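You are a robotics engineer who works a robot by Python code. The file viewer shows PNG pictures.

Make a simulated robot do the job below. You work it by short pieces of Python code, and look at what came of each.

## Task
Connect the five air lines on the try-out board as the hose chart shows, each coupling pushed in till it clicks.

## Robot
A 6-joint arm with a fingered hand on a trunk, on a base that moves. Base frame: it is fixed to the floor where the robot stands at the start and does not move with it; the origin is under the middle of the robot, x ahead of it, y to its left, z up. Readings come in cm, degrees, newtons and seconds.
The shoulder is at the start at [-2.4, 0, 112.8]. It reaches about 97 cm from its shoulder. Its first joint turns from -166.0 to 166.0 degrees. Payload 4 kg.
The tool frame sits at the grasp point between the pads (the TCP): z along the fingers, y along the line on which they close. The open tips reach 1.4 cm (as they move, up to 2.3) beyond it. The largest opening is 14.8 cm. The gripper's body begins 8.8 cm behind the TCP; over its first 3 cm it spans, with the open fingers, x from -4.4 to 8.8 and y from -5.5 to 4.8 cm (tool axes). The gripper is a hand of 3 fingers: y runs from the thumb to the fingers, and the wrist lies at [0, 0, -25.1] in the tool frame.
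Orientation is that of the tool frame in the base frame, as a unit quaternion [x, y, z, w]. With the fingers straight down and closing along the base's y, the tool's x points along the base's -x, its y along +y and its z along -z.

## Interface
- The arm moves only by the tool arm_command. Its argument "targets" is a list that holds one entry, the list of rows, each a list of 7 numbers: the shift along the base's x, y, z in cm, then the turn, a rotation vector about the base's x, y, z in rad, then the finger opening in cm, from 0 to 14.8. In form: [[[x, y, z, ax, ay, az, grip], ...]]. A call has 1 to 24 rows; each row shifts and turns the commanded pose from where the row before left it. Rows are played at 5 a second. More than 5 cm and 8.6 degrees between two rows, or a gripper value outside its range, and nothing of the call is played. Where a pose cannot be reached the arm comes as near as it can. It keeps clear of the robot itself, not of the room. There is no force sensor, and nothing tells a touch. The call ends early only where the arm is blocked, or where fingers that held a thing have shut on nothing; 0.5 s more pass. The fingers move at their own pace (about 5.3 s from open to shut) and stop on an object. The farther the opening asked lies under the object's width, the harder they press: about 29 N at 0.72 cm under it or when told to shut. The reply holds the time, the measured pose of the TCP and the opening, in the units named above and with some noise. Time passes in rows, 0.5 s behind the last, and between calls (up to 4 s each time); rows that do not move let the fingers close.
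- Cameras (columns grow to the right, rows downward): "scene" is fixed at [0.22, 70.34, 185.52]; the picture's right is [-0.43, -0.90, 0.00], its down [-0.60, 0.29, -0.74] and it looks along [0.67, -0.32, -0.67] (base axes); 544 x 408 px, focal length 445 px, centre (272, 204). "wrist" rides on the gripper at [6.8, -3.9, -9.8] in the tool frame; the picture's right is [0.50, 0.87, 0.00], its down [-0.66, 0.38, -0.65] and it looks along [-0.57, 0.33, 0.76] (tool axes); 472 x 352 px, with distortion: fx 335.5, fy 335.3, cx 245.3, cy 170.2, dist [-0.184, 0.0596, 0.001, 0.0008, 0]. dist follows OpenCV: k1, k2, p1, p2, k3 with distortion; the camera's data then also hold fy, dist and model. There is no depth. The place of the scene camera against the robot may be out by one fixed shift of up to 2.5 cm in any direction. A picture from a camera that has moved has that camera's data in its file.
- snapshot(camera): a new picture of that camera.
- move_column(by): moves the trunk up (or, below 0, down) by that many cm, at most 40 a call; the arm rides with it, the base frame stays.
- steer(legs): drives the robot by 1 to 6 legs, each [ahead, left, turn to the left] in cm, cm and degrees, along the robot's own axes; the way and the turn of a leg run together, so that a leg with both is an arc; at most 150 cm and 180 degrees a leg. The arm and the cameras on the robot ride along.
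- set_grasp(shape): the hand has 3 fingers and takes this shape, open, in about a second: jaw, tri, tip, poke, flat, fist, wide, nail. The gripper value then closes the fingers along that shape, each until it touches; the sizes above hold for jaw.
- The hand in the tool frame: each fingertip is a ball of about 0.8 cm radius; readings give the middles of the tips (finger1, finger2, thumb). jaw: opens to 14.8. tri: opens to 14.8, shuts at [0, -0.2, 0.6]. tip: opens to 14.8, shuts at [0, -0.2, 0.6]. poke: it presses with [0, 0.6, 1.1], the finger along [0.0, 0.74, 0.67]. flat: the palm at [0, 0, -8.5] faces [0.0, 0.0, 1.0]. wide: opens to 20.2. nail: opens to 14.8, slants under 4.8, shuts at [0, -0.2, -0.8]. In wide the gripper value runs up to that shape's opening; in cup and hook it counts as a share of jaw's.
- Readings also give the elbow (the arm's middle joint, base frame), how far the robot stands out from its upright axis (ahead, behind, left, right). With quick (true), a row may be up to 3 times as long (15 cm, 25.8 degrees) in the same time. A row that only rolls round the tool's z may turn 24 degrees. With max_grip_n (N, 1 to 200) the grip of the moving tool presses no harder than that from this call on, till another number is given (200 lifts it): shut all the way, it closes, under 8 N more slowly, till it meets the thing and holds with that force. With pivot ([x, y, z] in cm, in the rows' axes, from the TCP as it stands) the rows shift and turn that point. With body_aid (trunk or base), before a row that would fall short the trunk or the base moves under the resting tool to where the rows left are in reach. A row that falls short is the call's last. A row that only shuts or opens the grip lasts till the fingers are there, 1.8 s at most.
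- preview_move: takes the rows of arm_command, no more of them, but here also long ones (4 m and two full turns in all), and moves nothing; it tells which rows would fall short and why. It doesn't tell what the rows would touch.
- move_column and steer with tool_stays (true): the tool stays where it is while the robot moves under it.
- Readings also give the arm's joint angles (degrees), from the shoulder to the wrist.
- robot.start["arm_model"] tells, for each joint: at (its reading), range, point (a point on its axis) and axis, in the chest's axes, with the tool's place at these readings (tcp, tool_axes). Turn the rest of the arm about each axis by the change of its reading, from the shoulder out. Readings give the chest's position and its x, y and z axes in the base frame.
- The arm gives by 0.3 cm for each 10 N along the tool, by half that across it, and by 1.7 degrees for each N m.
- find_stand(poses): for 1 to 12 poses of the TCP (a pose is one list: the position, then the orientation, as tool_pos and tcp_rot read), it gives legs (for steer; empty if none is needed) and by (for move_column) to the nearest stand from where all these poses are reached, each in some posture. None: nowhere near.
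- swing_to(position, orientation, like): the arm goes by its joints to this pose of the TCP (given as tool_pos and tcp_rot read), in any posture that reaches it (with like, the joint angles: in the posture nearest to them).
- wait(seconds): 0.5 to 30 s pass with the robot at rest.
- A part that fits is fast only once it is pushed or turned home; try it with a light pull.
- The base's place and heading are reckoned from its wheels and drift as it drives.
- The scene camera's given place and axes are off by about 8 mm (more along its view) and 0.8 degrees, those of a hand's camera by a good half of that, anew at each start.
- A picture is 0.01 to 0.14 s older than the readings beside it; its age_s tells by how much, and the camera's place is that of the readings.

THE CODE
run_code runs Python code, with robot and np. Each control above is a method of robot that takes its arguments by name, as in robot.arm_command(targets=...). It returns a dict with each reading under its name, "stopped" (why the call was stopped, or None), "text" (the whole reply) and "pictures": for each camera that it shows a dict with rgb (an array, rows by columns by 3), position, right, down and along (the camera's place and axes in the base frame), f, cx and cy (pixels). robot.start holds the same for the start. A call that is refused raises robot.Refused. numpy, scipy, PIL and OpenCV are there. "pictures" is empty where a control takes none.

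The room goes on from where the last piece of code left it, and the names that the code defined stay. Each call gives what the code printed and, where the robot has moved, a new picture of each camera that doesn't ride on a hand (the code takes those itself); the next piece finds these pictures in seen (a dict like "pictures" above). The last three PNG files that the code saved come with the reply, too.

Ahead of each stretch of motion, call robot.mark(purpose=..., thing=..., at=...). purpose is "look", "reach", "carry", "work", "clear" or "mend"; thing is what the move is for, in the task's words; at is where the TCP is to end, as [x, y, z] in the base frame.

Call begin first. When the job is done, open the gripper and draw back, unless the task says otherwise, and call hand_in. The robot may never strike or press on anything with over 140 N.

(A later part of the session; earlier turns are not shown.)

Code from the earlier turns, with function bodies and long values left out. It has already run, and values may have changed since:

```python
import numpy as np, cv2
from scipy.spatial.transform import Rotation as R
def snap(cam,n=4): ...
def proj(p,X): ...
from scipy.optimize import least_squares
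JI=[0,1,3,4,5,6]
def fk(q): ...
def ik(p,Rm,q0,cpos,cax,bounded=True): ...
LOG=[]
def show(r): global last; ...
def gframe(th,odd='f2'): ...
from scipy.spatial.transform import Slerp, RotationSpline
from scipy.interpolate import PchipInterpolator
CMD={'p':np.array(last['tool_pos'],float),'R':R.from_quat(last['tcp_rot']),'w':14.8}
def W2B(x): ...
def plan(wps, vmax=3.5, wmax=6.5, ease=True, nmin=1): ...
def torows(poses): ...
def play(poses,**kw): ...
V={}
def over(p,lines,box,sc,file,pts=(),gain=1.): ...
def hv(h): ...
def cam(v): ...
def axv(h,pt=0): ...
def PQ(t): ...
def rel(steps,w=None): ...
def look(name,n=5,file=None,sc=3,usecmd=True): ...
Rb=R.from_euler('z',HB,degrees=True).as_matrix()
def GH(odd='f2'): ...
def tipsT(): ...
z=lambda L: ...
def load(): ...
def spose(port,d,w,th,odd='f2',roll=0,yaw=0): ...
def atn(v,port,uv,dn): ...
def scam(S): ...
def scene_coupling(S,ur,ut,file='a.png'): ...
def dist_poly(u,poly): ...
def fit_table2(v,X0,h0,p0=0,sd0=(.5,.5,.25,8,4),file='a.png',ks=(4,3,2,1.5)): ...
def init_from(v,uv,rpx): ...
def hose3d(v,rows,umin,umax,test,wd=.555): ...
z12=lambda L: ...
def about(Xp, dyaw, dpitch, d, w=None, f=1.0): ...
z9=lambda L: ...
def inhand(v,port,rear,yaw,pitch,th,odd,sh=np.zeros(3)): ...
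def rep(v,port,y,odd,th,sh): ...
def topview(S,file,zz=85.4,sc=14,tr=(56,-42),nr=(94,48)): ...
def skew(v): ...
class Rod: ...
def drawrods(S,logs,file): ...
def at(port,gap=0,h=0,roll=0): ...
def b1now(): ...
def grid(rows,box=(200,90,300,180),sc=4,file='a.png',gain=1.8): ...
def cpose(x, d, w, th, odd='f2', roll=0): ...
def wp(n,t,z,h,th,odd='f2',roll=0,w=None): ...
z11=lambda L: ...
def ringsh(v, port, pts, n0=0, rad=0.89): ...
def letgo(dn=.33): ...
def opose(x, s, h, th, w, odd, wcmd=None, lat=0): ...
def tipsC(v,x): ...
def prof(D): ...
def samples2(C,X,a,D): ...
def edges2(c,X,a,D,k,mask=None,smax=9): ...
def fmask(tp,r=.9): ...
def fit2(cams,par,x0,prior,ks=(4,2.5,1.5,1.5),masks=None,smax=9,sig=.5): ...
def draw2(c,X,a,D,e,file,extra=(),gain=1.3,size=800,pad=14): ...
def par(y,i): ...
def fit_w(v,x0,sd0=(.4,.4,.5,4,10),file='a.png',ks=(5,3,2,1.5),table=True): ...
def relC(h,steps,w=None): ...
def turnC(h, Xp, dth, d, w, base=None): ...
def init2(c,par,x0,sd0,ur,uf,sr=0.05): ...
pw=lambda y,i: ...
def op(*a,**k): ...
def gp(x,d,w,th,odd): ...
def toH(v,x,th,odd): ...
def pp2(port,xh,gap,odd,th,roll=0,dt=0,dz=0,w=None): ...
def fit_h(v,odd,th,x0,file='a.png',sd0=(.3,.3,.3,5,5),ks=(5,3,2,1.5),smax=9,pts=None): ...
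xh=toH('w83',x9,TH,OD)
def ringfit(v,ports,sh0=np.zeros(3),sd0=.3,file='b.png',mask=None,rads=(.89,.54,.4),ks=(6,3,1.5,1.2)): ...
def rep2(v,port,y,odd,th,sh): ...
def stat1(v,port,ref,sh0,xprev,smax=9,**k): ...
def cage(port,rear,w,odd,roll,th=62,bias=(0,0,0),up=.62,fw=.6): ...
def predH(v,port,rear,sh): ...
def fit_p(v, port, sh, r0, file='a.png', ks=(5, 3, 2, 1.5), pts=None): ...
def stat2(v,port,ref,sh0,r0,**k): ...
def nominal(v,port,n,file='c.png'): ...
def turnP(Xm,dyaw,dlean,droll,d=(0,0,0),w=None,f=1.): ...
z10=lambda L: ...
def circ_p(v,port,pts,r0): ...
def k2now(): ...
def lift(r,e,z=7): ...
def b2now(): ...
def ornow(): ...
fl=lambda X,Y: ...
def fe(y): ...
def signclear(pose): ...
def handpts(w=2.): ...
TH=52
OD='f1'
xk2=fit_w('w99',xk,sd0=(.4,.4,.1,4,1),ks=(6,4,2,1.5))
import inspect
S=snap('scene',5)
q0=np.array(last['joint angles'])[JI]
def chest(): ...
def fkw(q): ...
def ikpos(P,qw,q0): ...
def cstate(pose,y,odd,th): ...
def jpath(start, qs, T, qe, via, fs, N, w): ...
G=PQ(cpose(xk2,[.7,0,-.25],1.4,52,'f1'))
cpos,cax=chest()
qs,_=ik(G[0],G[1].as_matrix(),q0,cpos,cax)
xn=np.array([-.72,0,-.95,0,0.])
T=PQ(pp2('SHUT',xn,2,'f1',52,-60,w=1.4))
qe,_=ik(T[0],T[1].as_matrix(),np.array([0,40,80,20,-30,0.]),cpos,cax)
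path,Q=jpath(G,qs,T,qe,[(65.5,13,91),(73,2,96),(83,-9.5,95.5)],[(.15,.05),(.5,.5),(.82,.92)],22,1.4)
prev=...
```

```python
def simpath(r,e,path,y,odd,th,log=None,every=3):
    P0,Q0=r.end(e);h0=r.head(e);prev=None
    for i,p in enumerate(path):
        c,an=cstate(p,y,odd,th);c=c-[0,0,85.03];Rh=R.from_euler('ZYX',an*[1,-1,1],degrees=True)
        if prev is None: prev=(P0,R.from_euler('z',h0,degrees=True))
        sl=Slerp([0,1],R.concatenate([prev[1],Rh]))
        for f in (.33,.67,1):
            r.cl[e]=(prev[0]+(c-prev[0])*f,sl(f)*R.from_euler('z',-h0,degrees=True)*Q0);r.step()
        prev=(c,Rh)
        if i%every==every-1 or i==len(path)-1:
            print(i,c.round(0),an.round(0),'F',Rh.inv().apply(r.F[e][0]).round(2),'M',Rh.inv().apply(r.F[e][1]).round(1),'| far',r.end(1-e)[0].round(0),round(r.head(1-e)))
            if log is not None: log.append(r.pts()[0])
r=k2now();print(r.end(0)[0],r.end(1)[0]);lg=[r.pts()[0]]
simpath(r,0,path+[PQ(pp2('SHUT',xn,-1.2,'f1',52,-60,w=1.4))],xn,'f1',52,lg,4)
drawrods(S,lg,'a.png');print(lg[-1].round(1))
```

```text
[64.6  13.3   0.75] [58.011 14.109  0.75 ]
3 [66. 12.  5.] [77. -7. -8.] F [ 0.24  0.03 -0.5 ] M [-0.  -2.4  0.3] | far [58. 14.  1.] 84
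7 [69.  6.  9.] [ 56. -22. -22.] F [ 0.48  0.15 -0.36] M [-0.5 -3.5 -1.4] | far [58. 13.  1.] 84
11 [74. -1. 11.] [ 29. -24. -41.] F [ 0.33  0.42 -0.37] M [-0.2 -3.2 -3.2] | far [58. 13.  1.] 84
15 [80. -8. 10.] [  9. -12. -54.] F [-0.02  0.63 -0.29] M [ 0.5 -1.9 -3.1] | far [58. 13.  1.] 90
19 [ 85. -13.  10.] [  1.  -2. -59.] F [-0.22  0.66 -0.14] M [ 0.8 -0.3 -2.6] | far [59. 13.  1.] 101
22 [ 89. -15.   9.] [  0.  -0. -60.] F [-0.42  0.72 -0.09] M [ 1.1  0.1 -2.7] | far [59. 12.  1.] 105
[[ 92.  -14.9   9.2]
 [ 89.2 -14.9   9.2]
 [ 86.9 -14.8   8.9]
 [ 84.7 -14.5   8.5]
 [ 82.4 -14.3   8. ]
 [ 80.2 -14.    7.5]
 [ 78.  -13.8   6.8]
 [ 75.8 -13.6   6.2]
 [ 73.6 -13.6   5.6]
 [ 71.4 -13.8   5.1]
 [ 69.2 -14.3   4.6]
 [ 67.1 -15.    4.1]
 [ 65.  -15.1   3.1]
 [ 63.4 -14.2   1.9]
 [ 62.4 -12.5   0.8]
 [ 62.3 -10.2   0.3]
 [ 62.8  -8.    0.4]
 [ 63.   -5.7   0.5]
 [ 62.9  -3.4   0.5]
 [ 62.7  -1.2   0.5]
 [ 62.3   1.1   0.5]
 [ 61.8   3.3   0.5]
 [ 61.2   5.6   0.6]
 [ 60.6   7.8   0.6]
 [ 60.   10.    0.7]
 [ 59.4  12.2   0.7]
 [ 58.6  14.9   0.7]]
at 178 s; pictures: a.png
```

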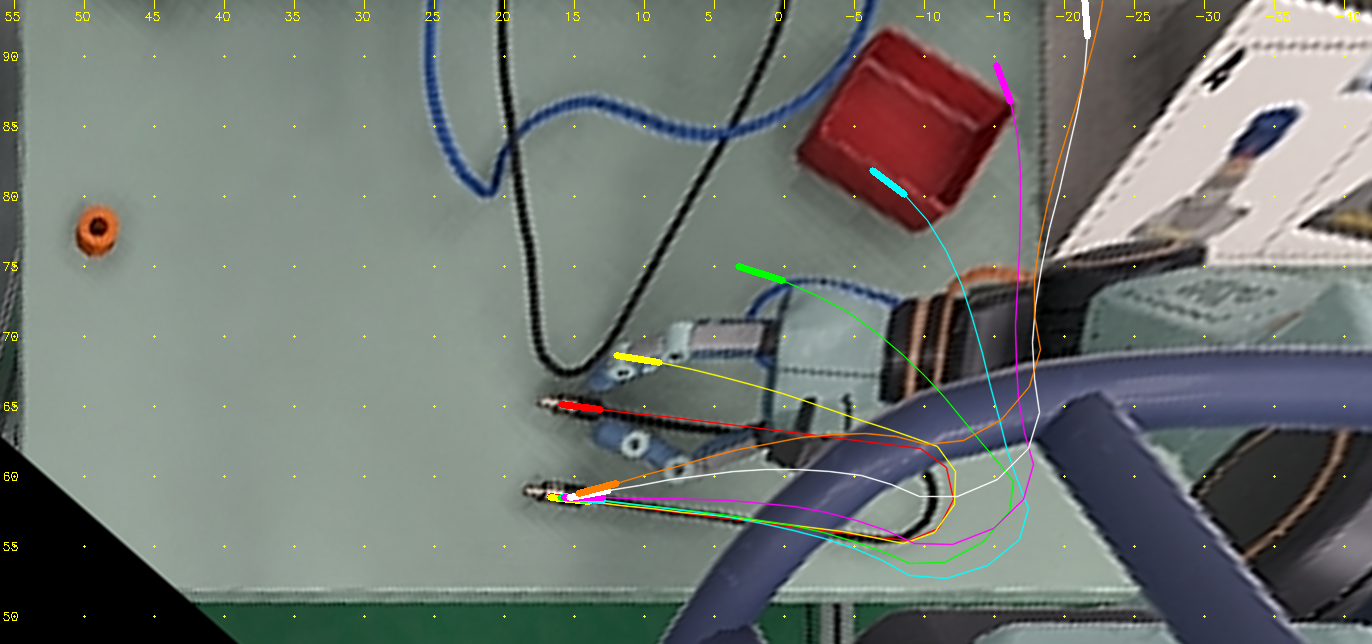

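```python
bias=CMD['p']-V['w99']['P'];print(W2B(bias))
t=cpose(xk2,[.7,0,.55],3.0,52,'f1');t=(t[0]+bias*[.8,.8,0],t[1],3.0)
tt=tipsT();print('pred tips z',(t[0]-bias+R.from_matrix(t[1]).apply(tt))[:,2]-85.03)
robot.mark(purpose='reach',thing='coupling of the second black hose',at=t[0].round(1).tolist())
play(plan([t],vmax=.9,nmin=2))
look('w100',usecmd=False);xk3=fit_w('w100',xk2);tipsC('w100',xk3);print(load())
```

```text
[ 0.096  0.075 -0.031]
pred tips z [3.844 0.926 0.926]
stopped None | t 179.0 pos [58.54, 30.84, 87.3] rot [0.409, 0.798, 0.372, -0.239] w 3.04 
 tips [[2.07, 1.22, 0.64], [-2.07, 1.09, 0.56], [0.01, -2.32, 0.55]] q [24.2, 19.7, 0.0, 113.2, 59.8, 71.0, -84.0]
 err(board) [-0.09 -0.09  0.09] [ 0.02 -0.12 -0.24]
coupling [64.512 13.359 85.763] heading,pitch [96.1  0.7] sd [0.019 0.019 0.031 0.26  0.36 ] rms 0.7 n 97
tips in coupling [[2.62, 0.07, 3.07], [0.36, -1.9, 0.31], [0.39, 2.02, 0.3]] z [3.84 1.05 1.04]
0
at 179 s; pictures: scene, a.png
```

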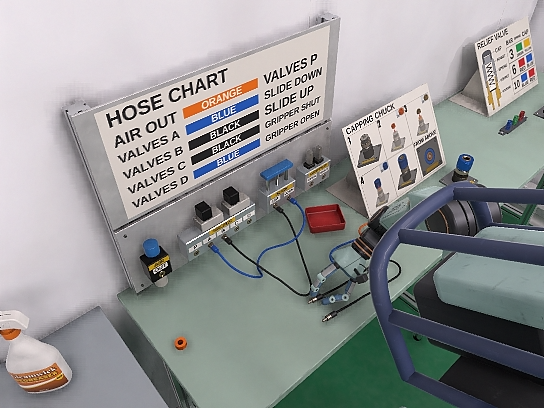

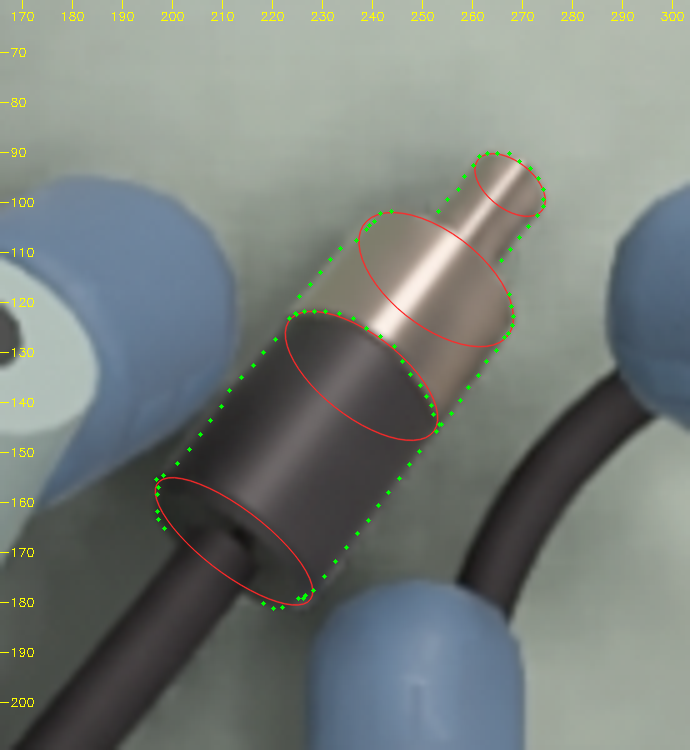

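```python
def closerows(d=(0,0,0)):
    p=CMD['p']+np.array(d,float);return [(p+[0,0,dz],CMD['R'],w) for w,dz in ((2.45,0),(1.4,-.1),(1.4,-.25),(1.4,-.4),(1.4,-.5),(1.4,-.55))]
play(closerows(-.05*hv(xk3[3]+90)+[0,0,-.02]),max_grip_n=10)
look('w101',usecmd=False,file='b.png');xk4=fit_w('w101',xk3);tipsC('w101',xk4);print(load(),toH('w101',xk4,52,'f1'))
```

```text
stopped None | t 180.9 pos [58.43, 30.89, 86.79] rot [0.409, 0.798, 0.372, -0.239] w 1.94 
 tips [[0.55, 0.28, 0.11], [-0.79, 0.7, 0.27], [-0.06, -1.63, 0.32]] q [24.2, 20.2, 0.0, 113.3, 60.1, 70.7, -84.6]
 err(board) [-0.24 -0.01  0.15] [ 0.02 -0.12 -0.24]
coupling [64.556 13.374 85.784] heading,pitch [100.2   4.9] sd [0.042 0.031 0.05  0.708 0.872] rms 0.75 n 15
tips in coupling [[1.21, 0.09, 1.34], [0.64, -0.93, 0.49], [0.56, 1.51, 0.09]] z [2.2  1.3  0.89]
3 [-0.736 -0.057 -0.975  4.597  4.481]
at 181 s; pictures: scene, b.png, a.png
```

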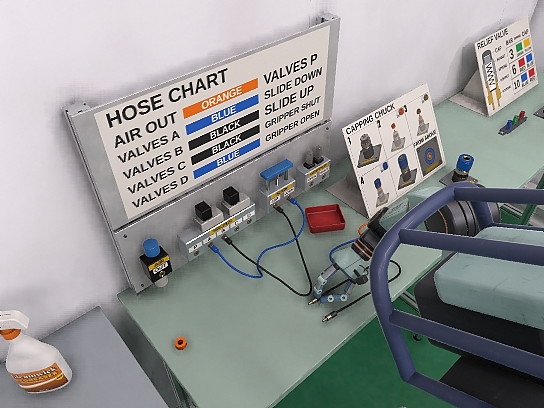

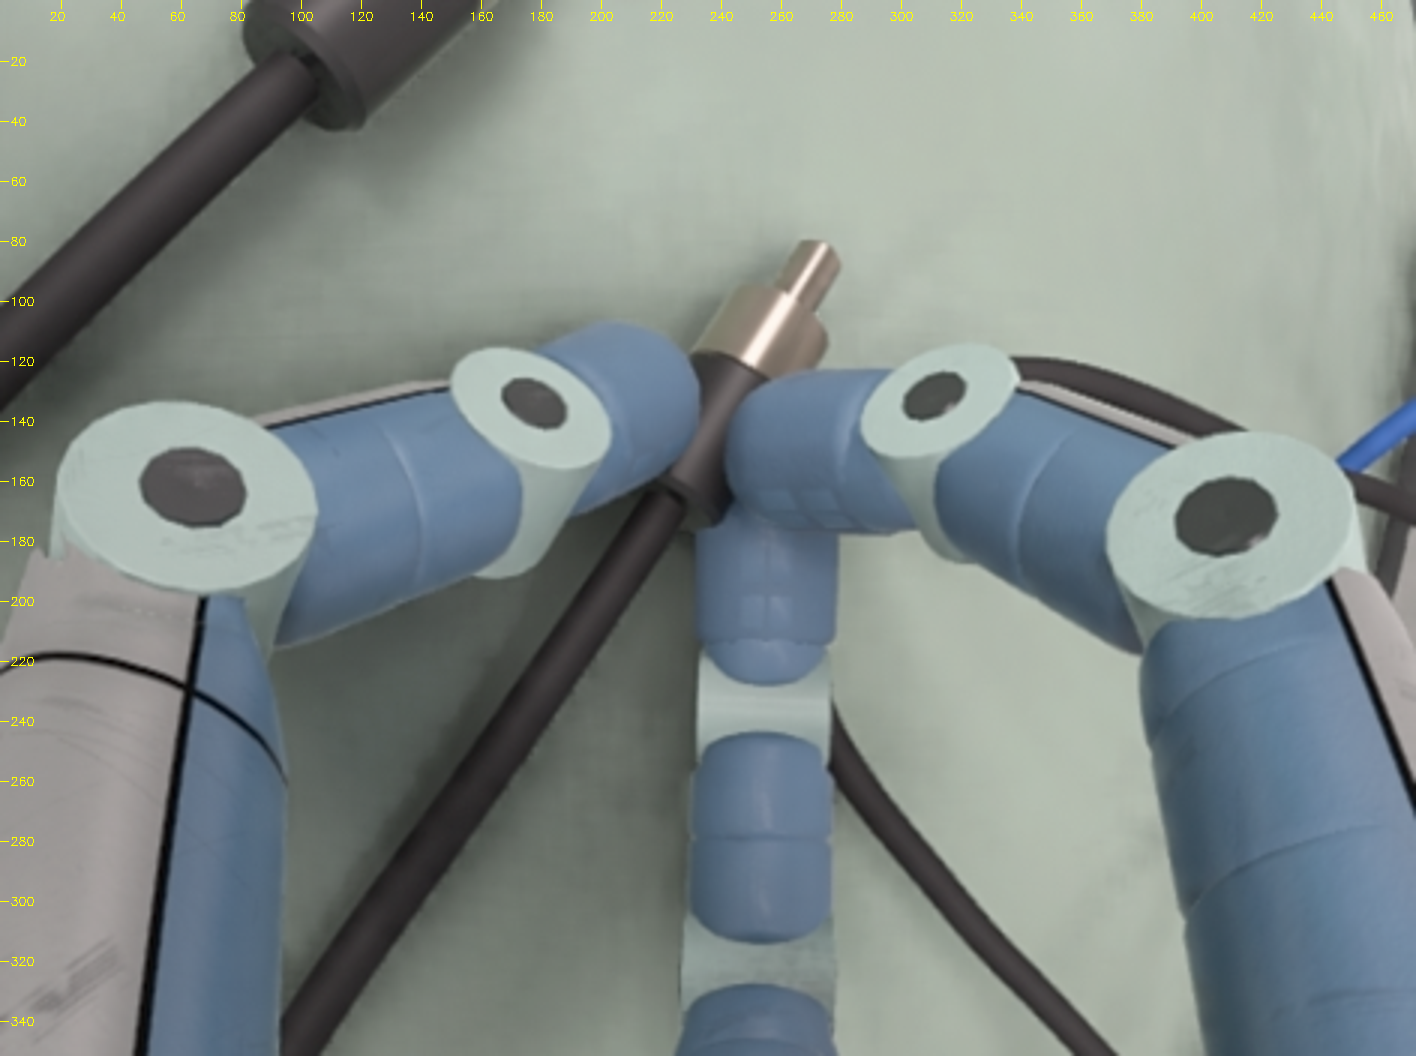

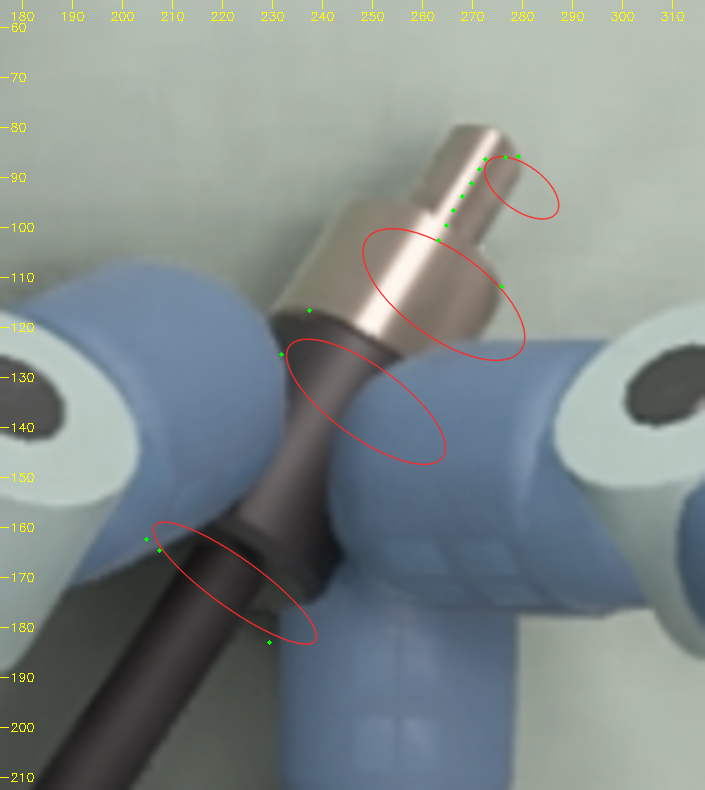

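```python
sd0=np.array((.4,.4,.1,8,5))
x1=init2(cam('w101'),pw,xk3,sd0,(226,165),(259,109));xk4=fit_w('w101',x1,ks=(4,2.5,1.5));tipsC('w101',xk4);print(toH('w101',xk4,52,'f1'))
for l in LOG[-32:]: print(l['clock'],l['width'],l['fingertips'],W2B(np.array(l['tool_pos'])).round(2))
```

```text
coupling [64.449 13.545 85.773] heading,pitch [101.5   0.1] sd [0.029 0.035 0.045 0.331 0.39 ] rms 0.61 n 51
tips in coupling [[0.93, -0.05, 1.45], [0.41, -1.07, 0.56], [0.42, 1.38, 0.15]] z [2.2  1.3  0.89]
[-0.586  0.077 -0.987  5.881 -0.364]
132.7 1.58 [[1.25, 0.87, 0.43], [-0.76, 0.37, 0.32], [0.07, -1.34, 0.56]] [89.14 -0.24 94.89]
133.5 1.6 [[1.25, 0.87, 0.43], [-0.76, 0.37, 0.32], [0.07, -1.34, 0.56]] [89.92 -0.22 94.88]
134.6 1.47 [[1.12, 0.91, 0.43], [-0.76, 0.37, 0.32], [0.07, -1.34, 0.56]] [89.62 -0.22 94.96]
136.8 3.59 [[2.26, 1.34, 0.63], [-2.26, 1.22, 0.64], [-0.02, -2.61, 0.66]] [87.05 -0.07 97.65]
139.5 3.63 [[2.26, 1.34, 0.63], [-2.26, 1.22, 0.64], [-0.02, -2.61, 0.66]] [65.55 36.79 90.23]
141.0 2.73 [[1.63, 0.97, 0.52], [-1.84, 1.04, 0.63], [0.04, -2.07, 0.55]] [65.17 36.84 87.07]
142.3 2.67 [[1.92, 1.08, 0.6], [-1.73, 1.0, 0.59], [0.06, -2.02, 0.52]] [65.01 37.64 86.83]
143.4 2.64 [[1.92, 1.08, 0.6], [-1.91, 1.16, 0.6], [-0.09, -2.21, 0.56]] [64.6  38.52 86.81]
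144.6 2.71 [[1.68, 0.98, 0.49], [-1.42, 0.75, 0.44], [-0.05, -1.81, 0.41]] [64.6  38.14 86.54]
145.9 3.93 [[2.17, 1.31, 0.45], [-2.19, 1.38, 0.51], [0.02, -2.65, 0.47]] [64.98 37.84 86.6 ]
147.7 3.68 [[2.37, 1.38, 0.62], [-2.26, 1.27, 0.62], [0.04, -2.7, 0.62]] [64.75 36.65 86.72]
149.6 2.91 [[1.98, 1.16, 0.58], [-2.0, 1.05, 0.57], [-0.02, -2.38, 0.56]] [64.37 35.58 87.31]
151.3 1.89 [[0.84, 0.5, 0.27], [-1.14, 0.99, 0.4], [0.05, -1.56, 0.41]] [64.37 35.27 86.75]
155.9 1.66 [[0.38, 0.18, -0.01], [-1.18, 0.7, 0.5], [-0.02, -1.44, 0.5]] [86.65 28.89 95.12]
158.3 1.67 [[0.39, 0.31, 0.03], [-1.15, 0.68, 0.56], [-0.02, -1.44, 0.5]] [88.24 28.9  95.38]
159.7 1.66 [[0.46, 0.19, 0.0], [-1.35, 0.61, 0.48], [-0.02, -1.44, 0.5]] [88.82 29.04 95.33]
160.9 1.7 [[0.35, 0.16, -0.04], [-1.37, 0.66, 0.48], [-0.02, -1.44, 0.5]] [89.27 28.93 95.36]
161.6 1.7 [[0.32, 0.24, -0.09], [-1.37, 0.66, 0.48], [-0.02, -1.44, 0.5]] [89.45 28.87 95.33]
163.5 2.67 [[1.78, 1.07, 0.59], [-1.89, 1.14, 0.6], [-0.03, -2.15, 0.56]] [89.05 28.92 94.66]
165.3 1.71 [[1.09, 0.5, 0.32], [-1.22, 0.64, 0.35], [-0.02, -1.29, 0.47]] [89.5  28.8  94.66]
166.9 1.87 [[0.86, 0.48, 0.13], [-1.25, 0.55, 0.3], [-0.02, -1.29, 0.47]] [89.86 28.98 94.81]
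167.5 1.9 [[0.96, 0.6, 0.16], [-1.25, 0.55, 0.3], [-0.05, -1.32, 0.47]] [89.93 28.98 94.72]
168.1 1.9 [[0.96, 0.6, 0.16], [-1.25, 0.55, 0.3], [-0.01, -1.29, 0.48]] [89.94 28.97 94.74]
168.9 2.02 [[0.79, 0.59, 0.13], [-1.25, 0.55, 0.3], [0.02, -1.45, 0.44]] [90.02 28.96 94.99]
170.0 1.92 [[0.96, 0.63, 0.18], [-1.25, 0.55, 0.3], [0.02, -1.45, 0.44]] [89.89 28.89 94.89]
170.7 1.85 [[0.96, 0.63, 0.18], [-1.24, 0.56, 0.3], [0.0, -1.41, 0.47]] [89.74 29.03 94.71]
171.9 1.85 [[0.91, 0.49, 0.22], [-1.28, 0.53, 0.26], [0.0, -1.41, 0.47]] [90.45 29.15 94.67]
172.9 1.79 [[0.85, 0.57, 0.31], [-1.35, 0.58, 0.43], [-0.02, -1.27, 0.54]] [90.18 29.02 94.57]
174.6 3.14 [[1.95, 1.12, 0.46], [-1.98, 1.23, 0.57], [-0.06, -2.38, 0.65]] [87.58 29.44 95.7 ]
178.0 3.34 [[2.13, 1.21, 0.49], [-2.07, 1.2, 0.6], [-0.06, -2.38, 0.65]] [64.25 13.59 88.94]
179.0 3.04 [[2.07, 1.22, 0.64], [-2.07, 1.09, 0.56], [0.01, -2.32, 0.55]] [64.66 14.02 87.3 ]
180.9 1.94 [[0.55, 0.28, 0.11], [-0.79, 0.7, 0.27], [-0.06, -1.63, 0.32]] [64.57 14.1  86.79]
at 181 s; pictures: scene, a.png
```

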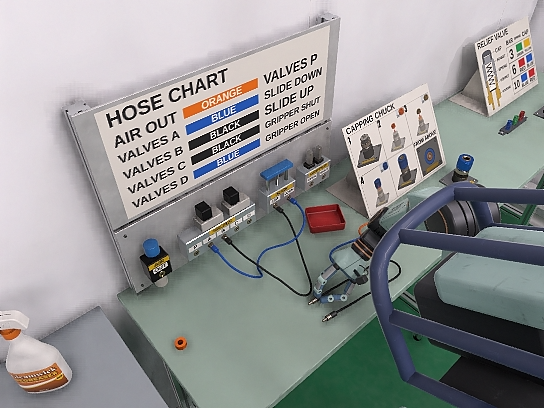

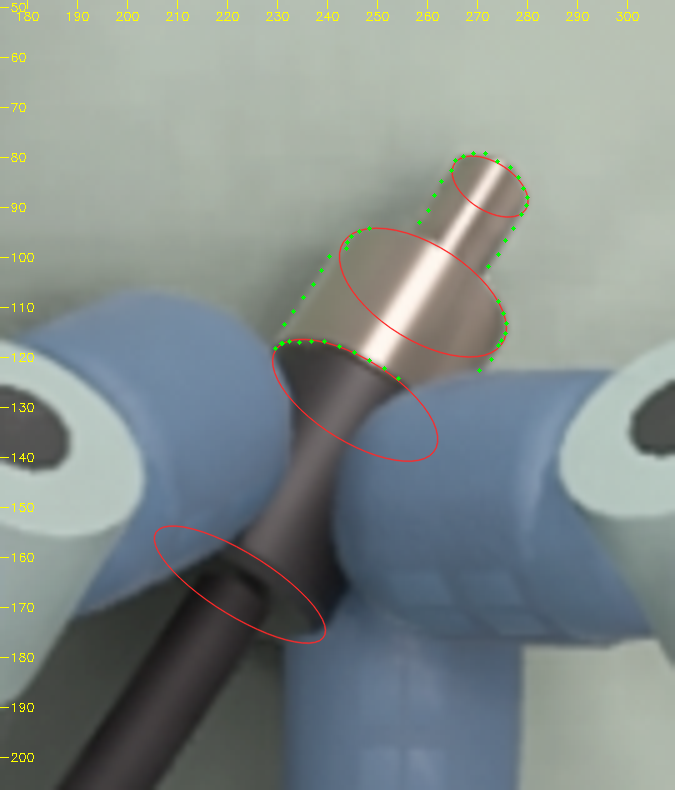

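```python
play(relC(96,[[.15,.05,.12]],2.27))
look('w102',usecmd=False);x1=init2(cam('w102'),pw,xk4,sd0,*proj(cam('w102'),np.array([xk4[:3]+.05*axv(*xk4[3:]),xk4[:3]+2.98*axv(*xk4[3:])])));xk5=fit_w('w102',xk4,ks=(8,5,3,1.5));tipsC('w102',xk5);print(load(),toH('w102',xk5,52,'f1'))
```

```text
stopped None | t 181.6 pos [58.42, 30.98, 86.78] rot [0.408, 0.8, 0.371, -0.238] w 2.12 
 tips [[0.64, 0.31, 0.13], [-0.82, 0.87, 0.42], [-0.06, -1.63, 0.32]] q [24.1, 20.1, 0.0, 113.4, 60.1, 70.5, -84.5]
 err(board) [-0.2  -0.07  0.02] [-0.2  -0.2  -0.07]
coupling [64.529 13.596 85.787] heading,pitch [102.5  -0.4] sd [0.035 0.042 0.062 0.36  0.538] rms 0.67 n 47
tips in coupling [[1.06, 0.1, 1.49], [0.46, -1.21, 0.49], [0.55, 1.44, 0.08]] z [2.24 1.25 0.83]
1 [-0.629  0.034 -0.938  6.716 -0.665]
at 182 s; pictures: scene, a.png
```

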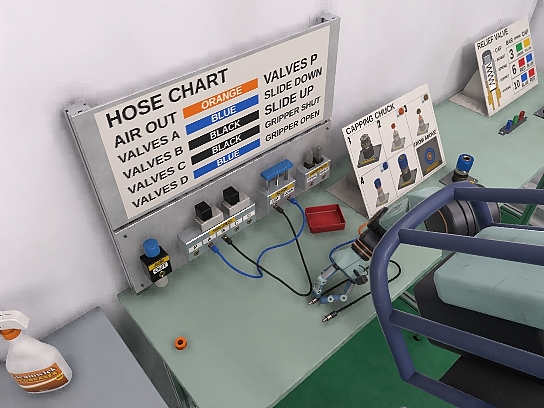

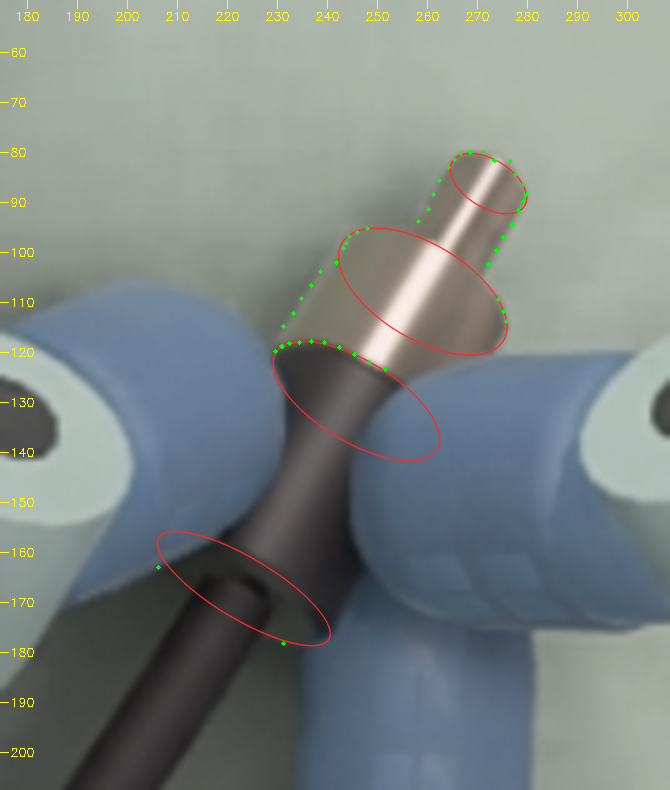

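```python
play(relC(96,[[.05,0,.17]],2.62))
look('w103',usecmd=False);xk5=fit_w('w103',xk5,ks=(8,5,3,1.5));tipsC('w103',xk5);print(load(),toH('w103',xk5,52,'f1'))
```

```text
stopped None | t 182.3 pos [58.52, 31.02, 86.98] rot [0.408, 0.8, 0.371, -0.238] w 2.71 
 tips [[0.77, 0.37, 0.13], [-1.16, 0.91, 0.3], [0.0, -2.07, 0.44]] q [23.9, 19.9, 0.0, 113.5, 60.2, 70.5, -84.3]
 err(board) [-0.1  -0.11  0.05] [-0.2  -0.2  -0.07]
coupling [64.568 13.547 85.77 ] heading,pitch [100.2  -0.2] sd [0.024 0.026 0.044 0.291 0.438] rms 0.63 n 57
tips in coupling [[1.17, 0.05, 1.82], [0.42, -1.25, 0.62], [0.47, 1.79, 0.11]] z [2.55 1.36 0.85]
0 [-0.706  0.01  -1.138  4.427 -0.427]
at 182 s; pictures: scene, a.png
```

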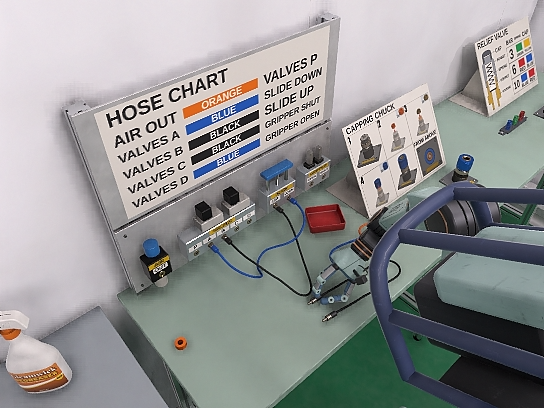

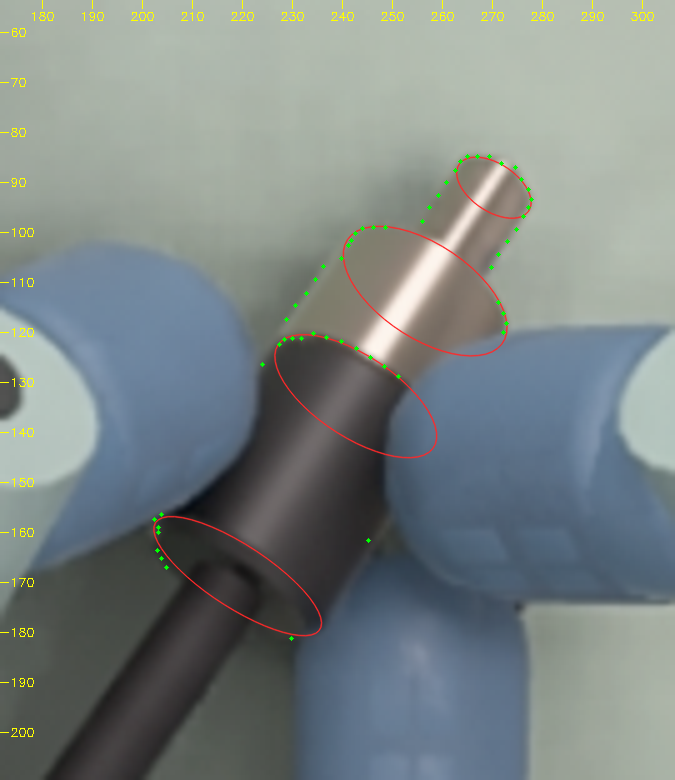

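```python
print(robot.preview_move(targets=[[[0,0,0,0,0,0,CMD['w']]]])['text']);print(tipsT(),tipsT())
look('w103b',usecmd=False,file='b.png');
```

```text
every row is in reach
fingertips at the last pose, as now bent (base frame): [[58.4, 31.6, 87.6], [59.8, 31.1, 86.4], [56.8, 30.6, 85.9]]
[[ 0.776  0.288 -0.042]
 [-1.057  0.778  0.181]
 [ 0.018 -2.107  0.336]] [[ 0.776  0.288 -0.042]
 [-1.057  0.778  0.181]
 [ 0.018 -2.107  0.336]]
at 182 s; pictures: scene, b.png
```

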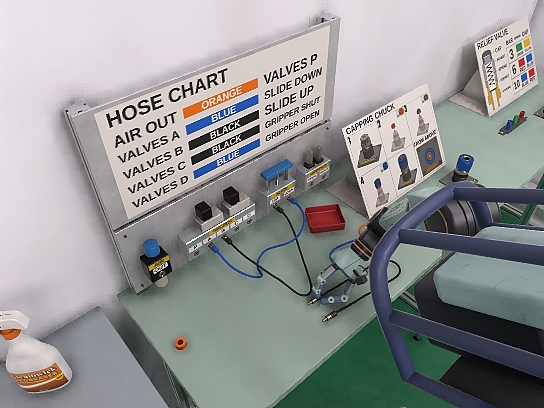

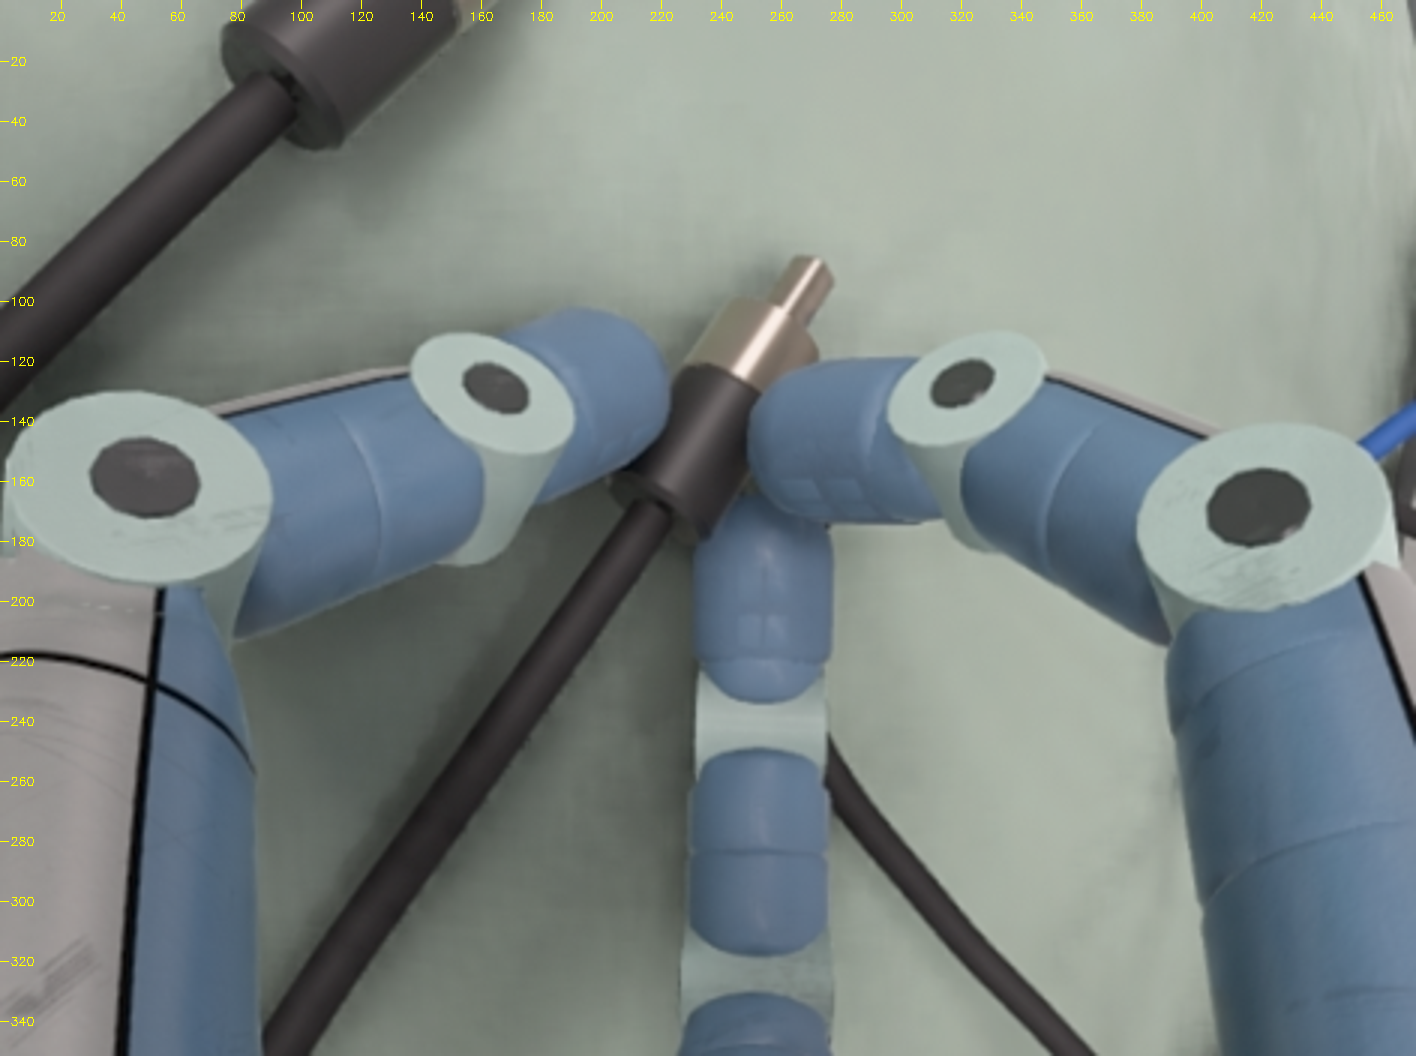

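```python
p=CMD['p']+[0,0,.2]
play([(p,CMD['R'],2.62),(p,CMD['R'],3.0)])
look('w104',usecmd=False);xk5=fit_w('w104',xk5,ks=(8,5,3,1.5));tipsC('w104',xk5);print(load(),toH('w104',xk5,52,'f1'))
```

```text
stopped None | t 183.4 pos [58.51, 30.97, 87.17] rot [0.408, 0.8, 0.371, -0.238] w 2.98 
 tips [[1.83, 1.1, 0.52], [-1.74, 1.16, 0.49], [0.03, -2.1, 0.61]] q [24.0, 19.6, 0.0, 113.4, 60.0, 70.7, -84.1]
 err(board) [-0.12 -0.16  0.04] [-0.2  -0.2  -0.07]
coupling [64.673 13.576 85.778] heading,pitch [100.6   0.6] sd [0.019 0.021 0.032 0.267 0.355] rms 0.68 n 92
tips in coupling [[2.27, 0.05, 2.78], [0.17, -1.71, 0.41], [0.48, 2.1, 0.19]] z [3.55 1.16 0.95]
0 [-0.659 -0.101 -1.431  4.854  0.366]
at 183 s; pictures: scene, a.png
```

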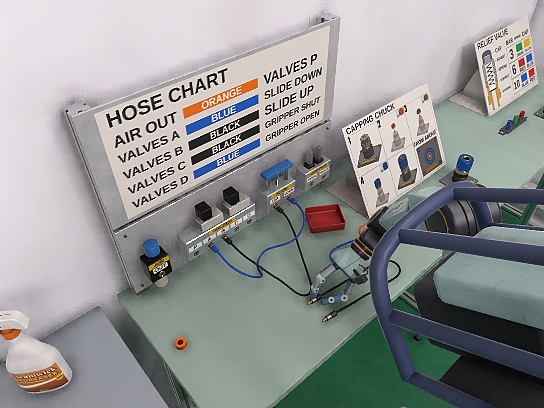

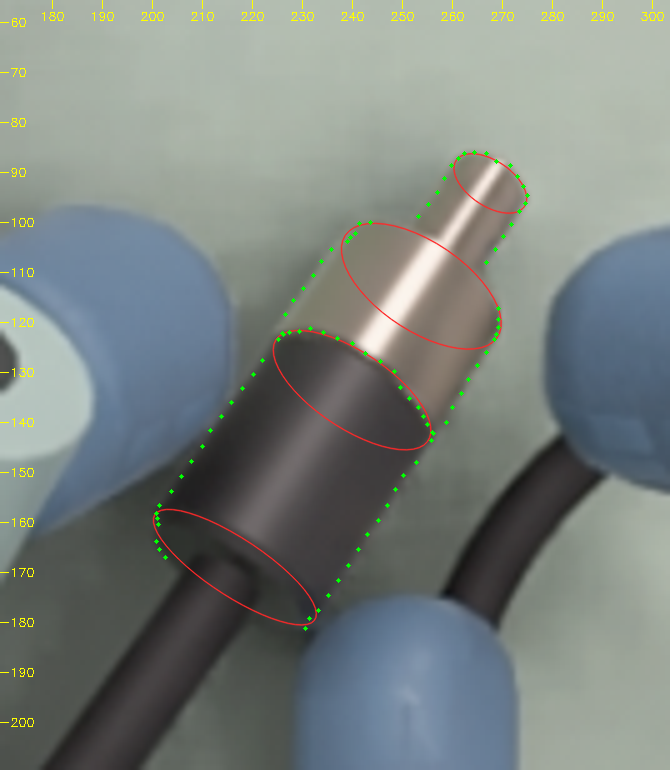

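```python
h=96;Xp=CMD['p']+CMD['R'].apply(GH('f1'));Qd=R.from_euler('z',2.5,degrees=True)*R.from_rotvec(hv(h)*np.radians(2))
p=Xp+Qd.apply(CMD['p']-Xp)+hv(h)*.08-hv(h+90)*.05;Rn=Qd*CMD['R']
play([(p+[0,0,dz],Rn,w) for w,dz in ((2.66,-.11),(2.34,-.21),(2.34,-.24),(1.4,-.31),(1.4,-.36),(1.4,-.39),(1.4,-.41))],max_grip_n=10)
look('w105',usecmd=False);xk5=fit_w('w105',xk5,ks=(8,5,3,1.5));tipsC('w105',xk5);print(load(),toH('w105',xk5,52,'f1'))
def tipsR(y,odd,th):
    F=gframe(th,odd);A=F@R.from_euler('ZY',[y[3],-y[4]],degrees=True).as_matrix();T=(np.array(last['fingertips'])-F@y[:3])@A;print('read tips in coupling',T.round(2).tolist(),'D',np.linalg.norm(T[:,1:],axis=1).round(2))
tipsR(toH('w105',xk5,52,'f1'),'f1',52)
```

```text
stopped None | t 185.4 pos [58.59, 31.08, 86.79] rot [0.396, 0.804, 0.359, -0.26] w 1.93 
 tips [[0.97, 0.59, 0.31], [-1.11, 0.85, 0.36], [-0.02, -1.45, 0.5]] q [23.4, 21.8, 0.0, 110.4, 57.4, 73.0, -82.2]
 err(board) [-0.11 -0.14  0.07] [ 0.12 -0.32 -0.02]
coupling [64.707 13.708 85.763] heading,pitch [101.1   0. ] sd [0.025 0.032 0.045 0.324 0.428] rms 0.63 n 47
tips in coupling [[1.36, 0.01, 1.69], [0.42, -1.13, 0.29], [0.53, 1.49, 0.18]] z [2.42 1.02 0.91]
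1 [-0.594 -0.061 -0.993  2.683 -0.724]
read tips in coupling [[1.52, -0.04, 1.72], [0.49, -1.25, 0.36], [0.59, 1.28, 0.11]] D [1.72 1.3  1.28]
at 185 s; pictures: scene, a.png
```

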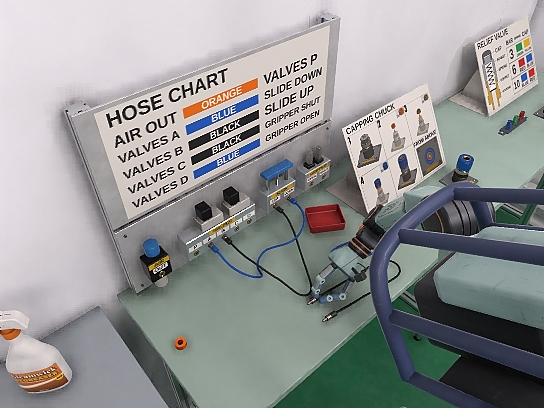

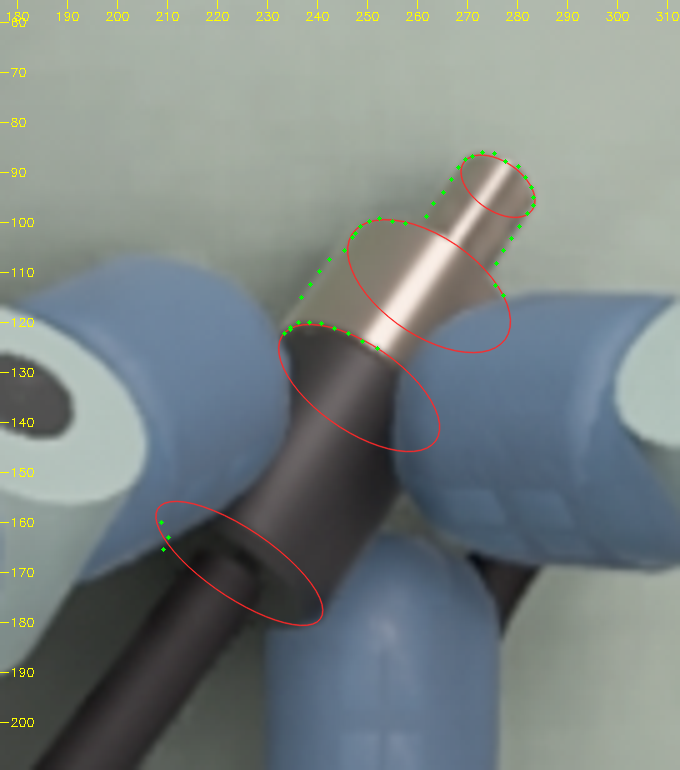

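```python
xh=toH('w105',xk5,52,'f1');xh[2]=-.95
first=rel([[0,0,-.2],[0,0,-.03]])
G=(CMD['p'],CMD['R'],1.4);cpos,cax=chest();q0=np.array(last['joint angles'])[JI]
qs,_=ik(G[0],G[1].as_matrix(),q0,cpos,cax);print(qs,q0)
T=PQ(pp2('SHUT',xh,2.3,'f1',52,-60,dt=.6,w=1.4));qe,_=ik(T[0],T[1].as_matrix(),np.array([0,40,80,20,-30,0.]),cpos,cax);print(W2B(T[0]),qe)
path,Q=jpath(G,qs,T,qe,[(65.3,13.3,90.5),(73,2,95.5),(83,-9.3,95.5)],[(.15,.05),(.52,.52),(.84,.93)],22,1.4)
prev=first[-1]
for p,q in zip(path,Q):
    c,e=cstate(p,xh,'f1',52);X=(p[0]+p[1].apply(handpts(p[2])))@Rb
    print(c.round(1),e.round(0),q.round(0),'sign',round(signclear(p),1),'zmin',X[:,2].min().round(1),'step',np.linalg.norm(p[0]-prev[0]).round(1),np.degrees((p[1]*prev[1].inv()).magnitude()).round(1));prev=p
print(robot.preview_move(targets=[torows(first+path)])['text'])
```

```text
[ 23.16   21.704 110.364  57.314  72.854 -81.825] [ 23.4  21.8 110.4  57.4  73.  -82.2]
[ 86.269 -13.449  94.657] [ 15.238  23.345 107.362  29.39  -38.29  -19.261]
[64.9 13.7 86.4] [85. -1.  1.] [ 23.  20. 111.  57.  73. -82.] sign 17.0 zmin 85.7 step 0.9 1.0
[65.  13.4 87.8] [84. -3. -0.] [ 23.  18. 112.  57.  71. -81.] sign 18.7 zmin 87.1 step 1.3 2.7
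[65.2 13.  89. ] [83. -5. -2.] [ 23.  15. 113.  56.  69. -80.] sign 20.3 zmin 88.2 step 1.3 3.4
[65.4 12.4 89.9] [81. -8. -4.] [ 23.  12. 113.  56.  66. -78.] sign 21.6 zmin 89.2 step 1.1 3.7
[65.9 11.5 90.9] [ 78. -12.  -6.] [ 23.   9. 114.  55.  62. -76.] sign 22.9 zmin 90.0 step 1.3 5.3
[66.6 10.2 91.9] [ 73. -16. -10.] [ 22.   5. 116.  53.  56. -72.] sign 24.4 zmin 90.8 step 1.7 6.7
[67.5  8.6 92.8] [ 67. -21. -14.] [ 21.   2. 117.  51.  49. -69.] sign 23.8 zmin 91.5 step 2.0 7.6
[68.6  6.9 93.6] [ 60. -24. -19.] [ 20.  -0. 118.  49.  42. -64.] sign 22.5 zmin 92.2 step 2.1 7.9
[69.7  5.2 94.3] [ 52. -26. -24.] [ 19.  -2. 119.  47.  34. -60.] sign 21.3 zmin 92.8 step 2.2 7.7
[70.9  3.4 94.8] [ 44. -27. -30.] [ 17.  -2. 119.  45.  26. -55.] sign 20.0 zmin 93.2 step 2.2 7.3
[72.1  1.7 95.1] [ 37. -27. -35.] [ 16.  -2. 120.  44.  18. -51.] sign 18.7 zmin 93.4 step 2.1 6.6
[73.3  0.1 95.1] [ 31. -26. -39.] [ 15.  -1. 120.  42.  11. -47.] sign 17.3 zmin 93.4 step 2.0 5.8
[74.7 -1.6 95.1] [ 25. -24. -43.] [ 14.   1. 120.  40.   3. -43.] sign 15.8 zmin 93.4 step 2.2 6.2
[76.3 -3.3 95.1] [ 19. -21. -47.] [ 14.   3. 120.  38.  -5. -38.] sign 13.9 zmin 93.3 step 2.4 6.3
[77.9 -5.1 95.1] [ 14. -18. -51.] [ 13.   6. 119.  36. -12. -34.] sign 11.9 zmin 93.2 step 2.4 6.2
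[79.5 -6.8 95.1] [ 10. -14. -54.] [ 13.   9. 118.  34. -19. -30.] sign 10.0 zmin 92.6 step 2.4 5.8
[81.  -8.5 95.1] [  6. -10. -56.] [ 13.  12. 116.  33. -26. -26.] sign 8.3 zmin 92.1 step 2.2 5.1
[ 82.3 -10.   95.1] [  4.  -7. -57.] [ 13.  15. 114.  31. -30. -24.] sign 6.9 zmin 91.7 step 2.0 4.1
[ 83.4 -11.3  95. ] [  3.  -4. -58.] [ 14.  17. 112.  31. -33. -22.] sign 5.5 zmin 91.4 step 1.8 3.1
[ 84.4 -12.6  94.7] [  1.  -2. -59.] [ 14.  20. 110.  30. -36. -21.] sign 4.2 zmin 90.9 step 1.6 2.6
[ 85.3 -13.7  94.4] [  0.  -1. -60.] [ 15.  22. 108.  30. -38. -20.] sign 3.1 zmin 90.4 step 1.5 2.0
[ 85.7 -14.3  94.2] [  0.  -0. -60.] [ 15.  23. 107.  29. -38. -19.] sign 2.5 zmin 90.2 step 0.7 0.7
every row is in reach
fingertips at the last pose, as now bent (base frame): [[87.3, 10.8, 95.1], [86.9, 8.9, 95.4], [86.7, 9.9, 93.1]]
at 185 s; pictures: scene
```

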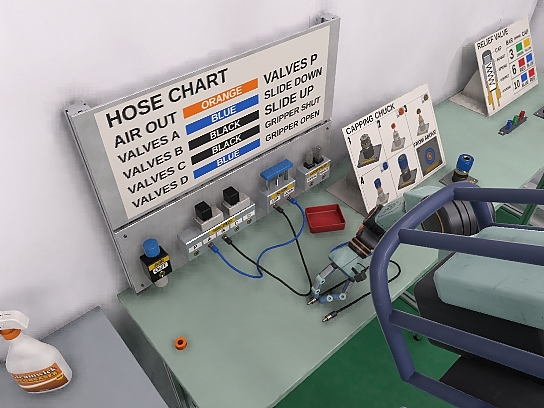

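```python
robot.mark(purpose='carry',thing='black hose coupling to GRIPPER SHUT',at=T[0].round(1).tolist())
play(first+path,max_grip_n=10)
look('w106',file='b.png',usecmd=False);print(load())
y=fit_h('w106','f1',52,xh);tipsR(y,'f1',52)
```

```text
stopped None | t 190.5 pos [86.68, 10.15, 94.63] rot [0.633, 0.487, 0.334, 0.501] w 1.61 
 tips [[0.4, 0.21, 0.12], [-1.24, 0.74, 0.52], [-0.02, -1.45, 0.5]] q [15.4, 23.3, 0.0, 107.3, 29.4, -37.8, -19.5]
 err(board) [-0.04 -0.01 -0.03] [0.19 0.18 0.03]
-1
in hand [-0.559 -0.04  -1.17   0.464 -2.331] sd [0.072 0.068 0.116 0.396 0.675] rms 0.56 n 48 
 tips [[0.74, 0.01, 1.42], [0.39, -1.21, 0.32], [0.4, 1.25, 0.19]] nose [ 3.678 -0.005 -1.342]
read tips in coupling [[0.87, 0.05, 1.49], [0.51, -1.23, 0.32], [0.49, 1.28, 0.3]] D [1.49 1.27 1.32]
at 191 s; pictures: scene, b.png, a.png
```

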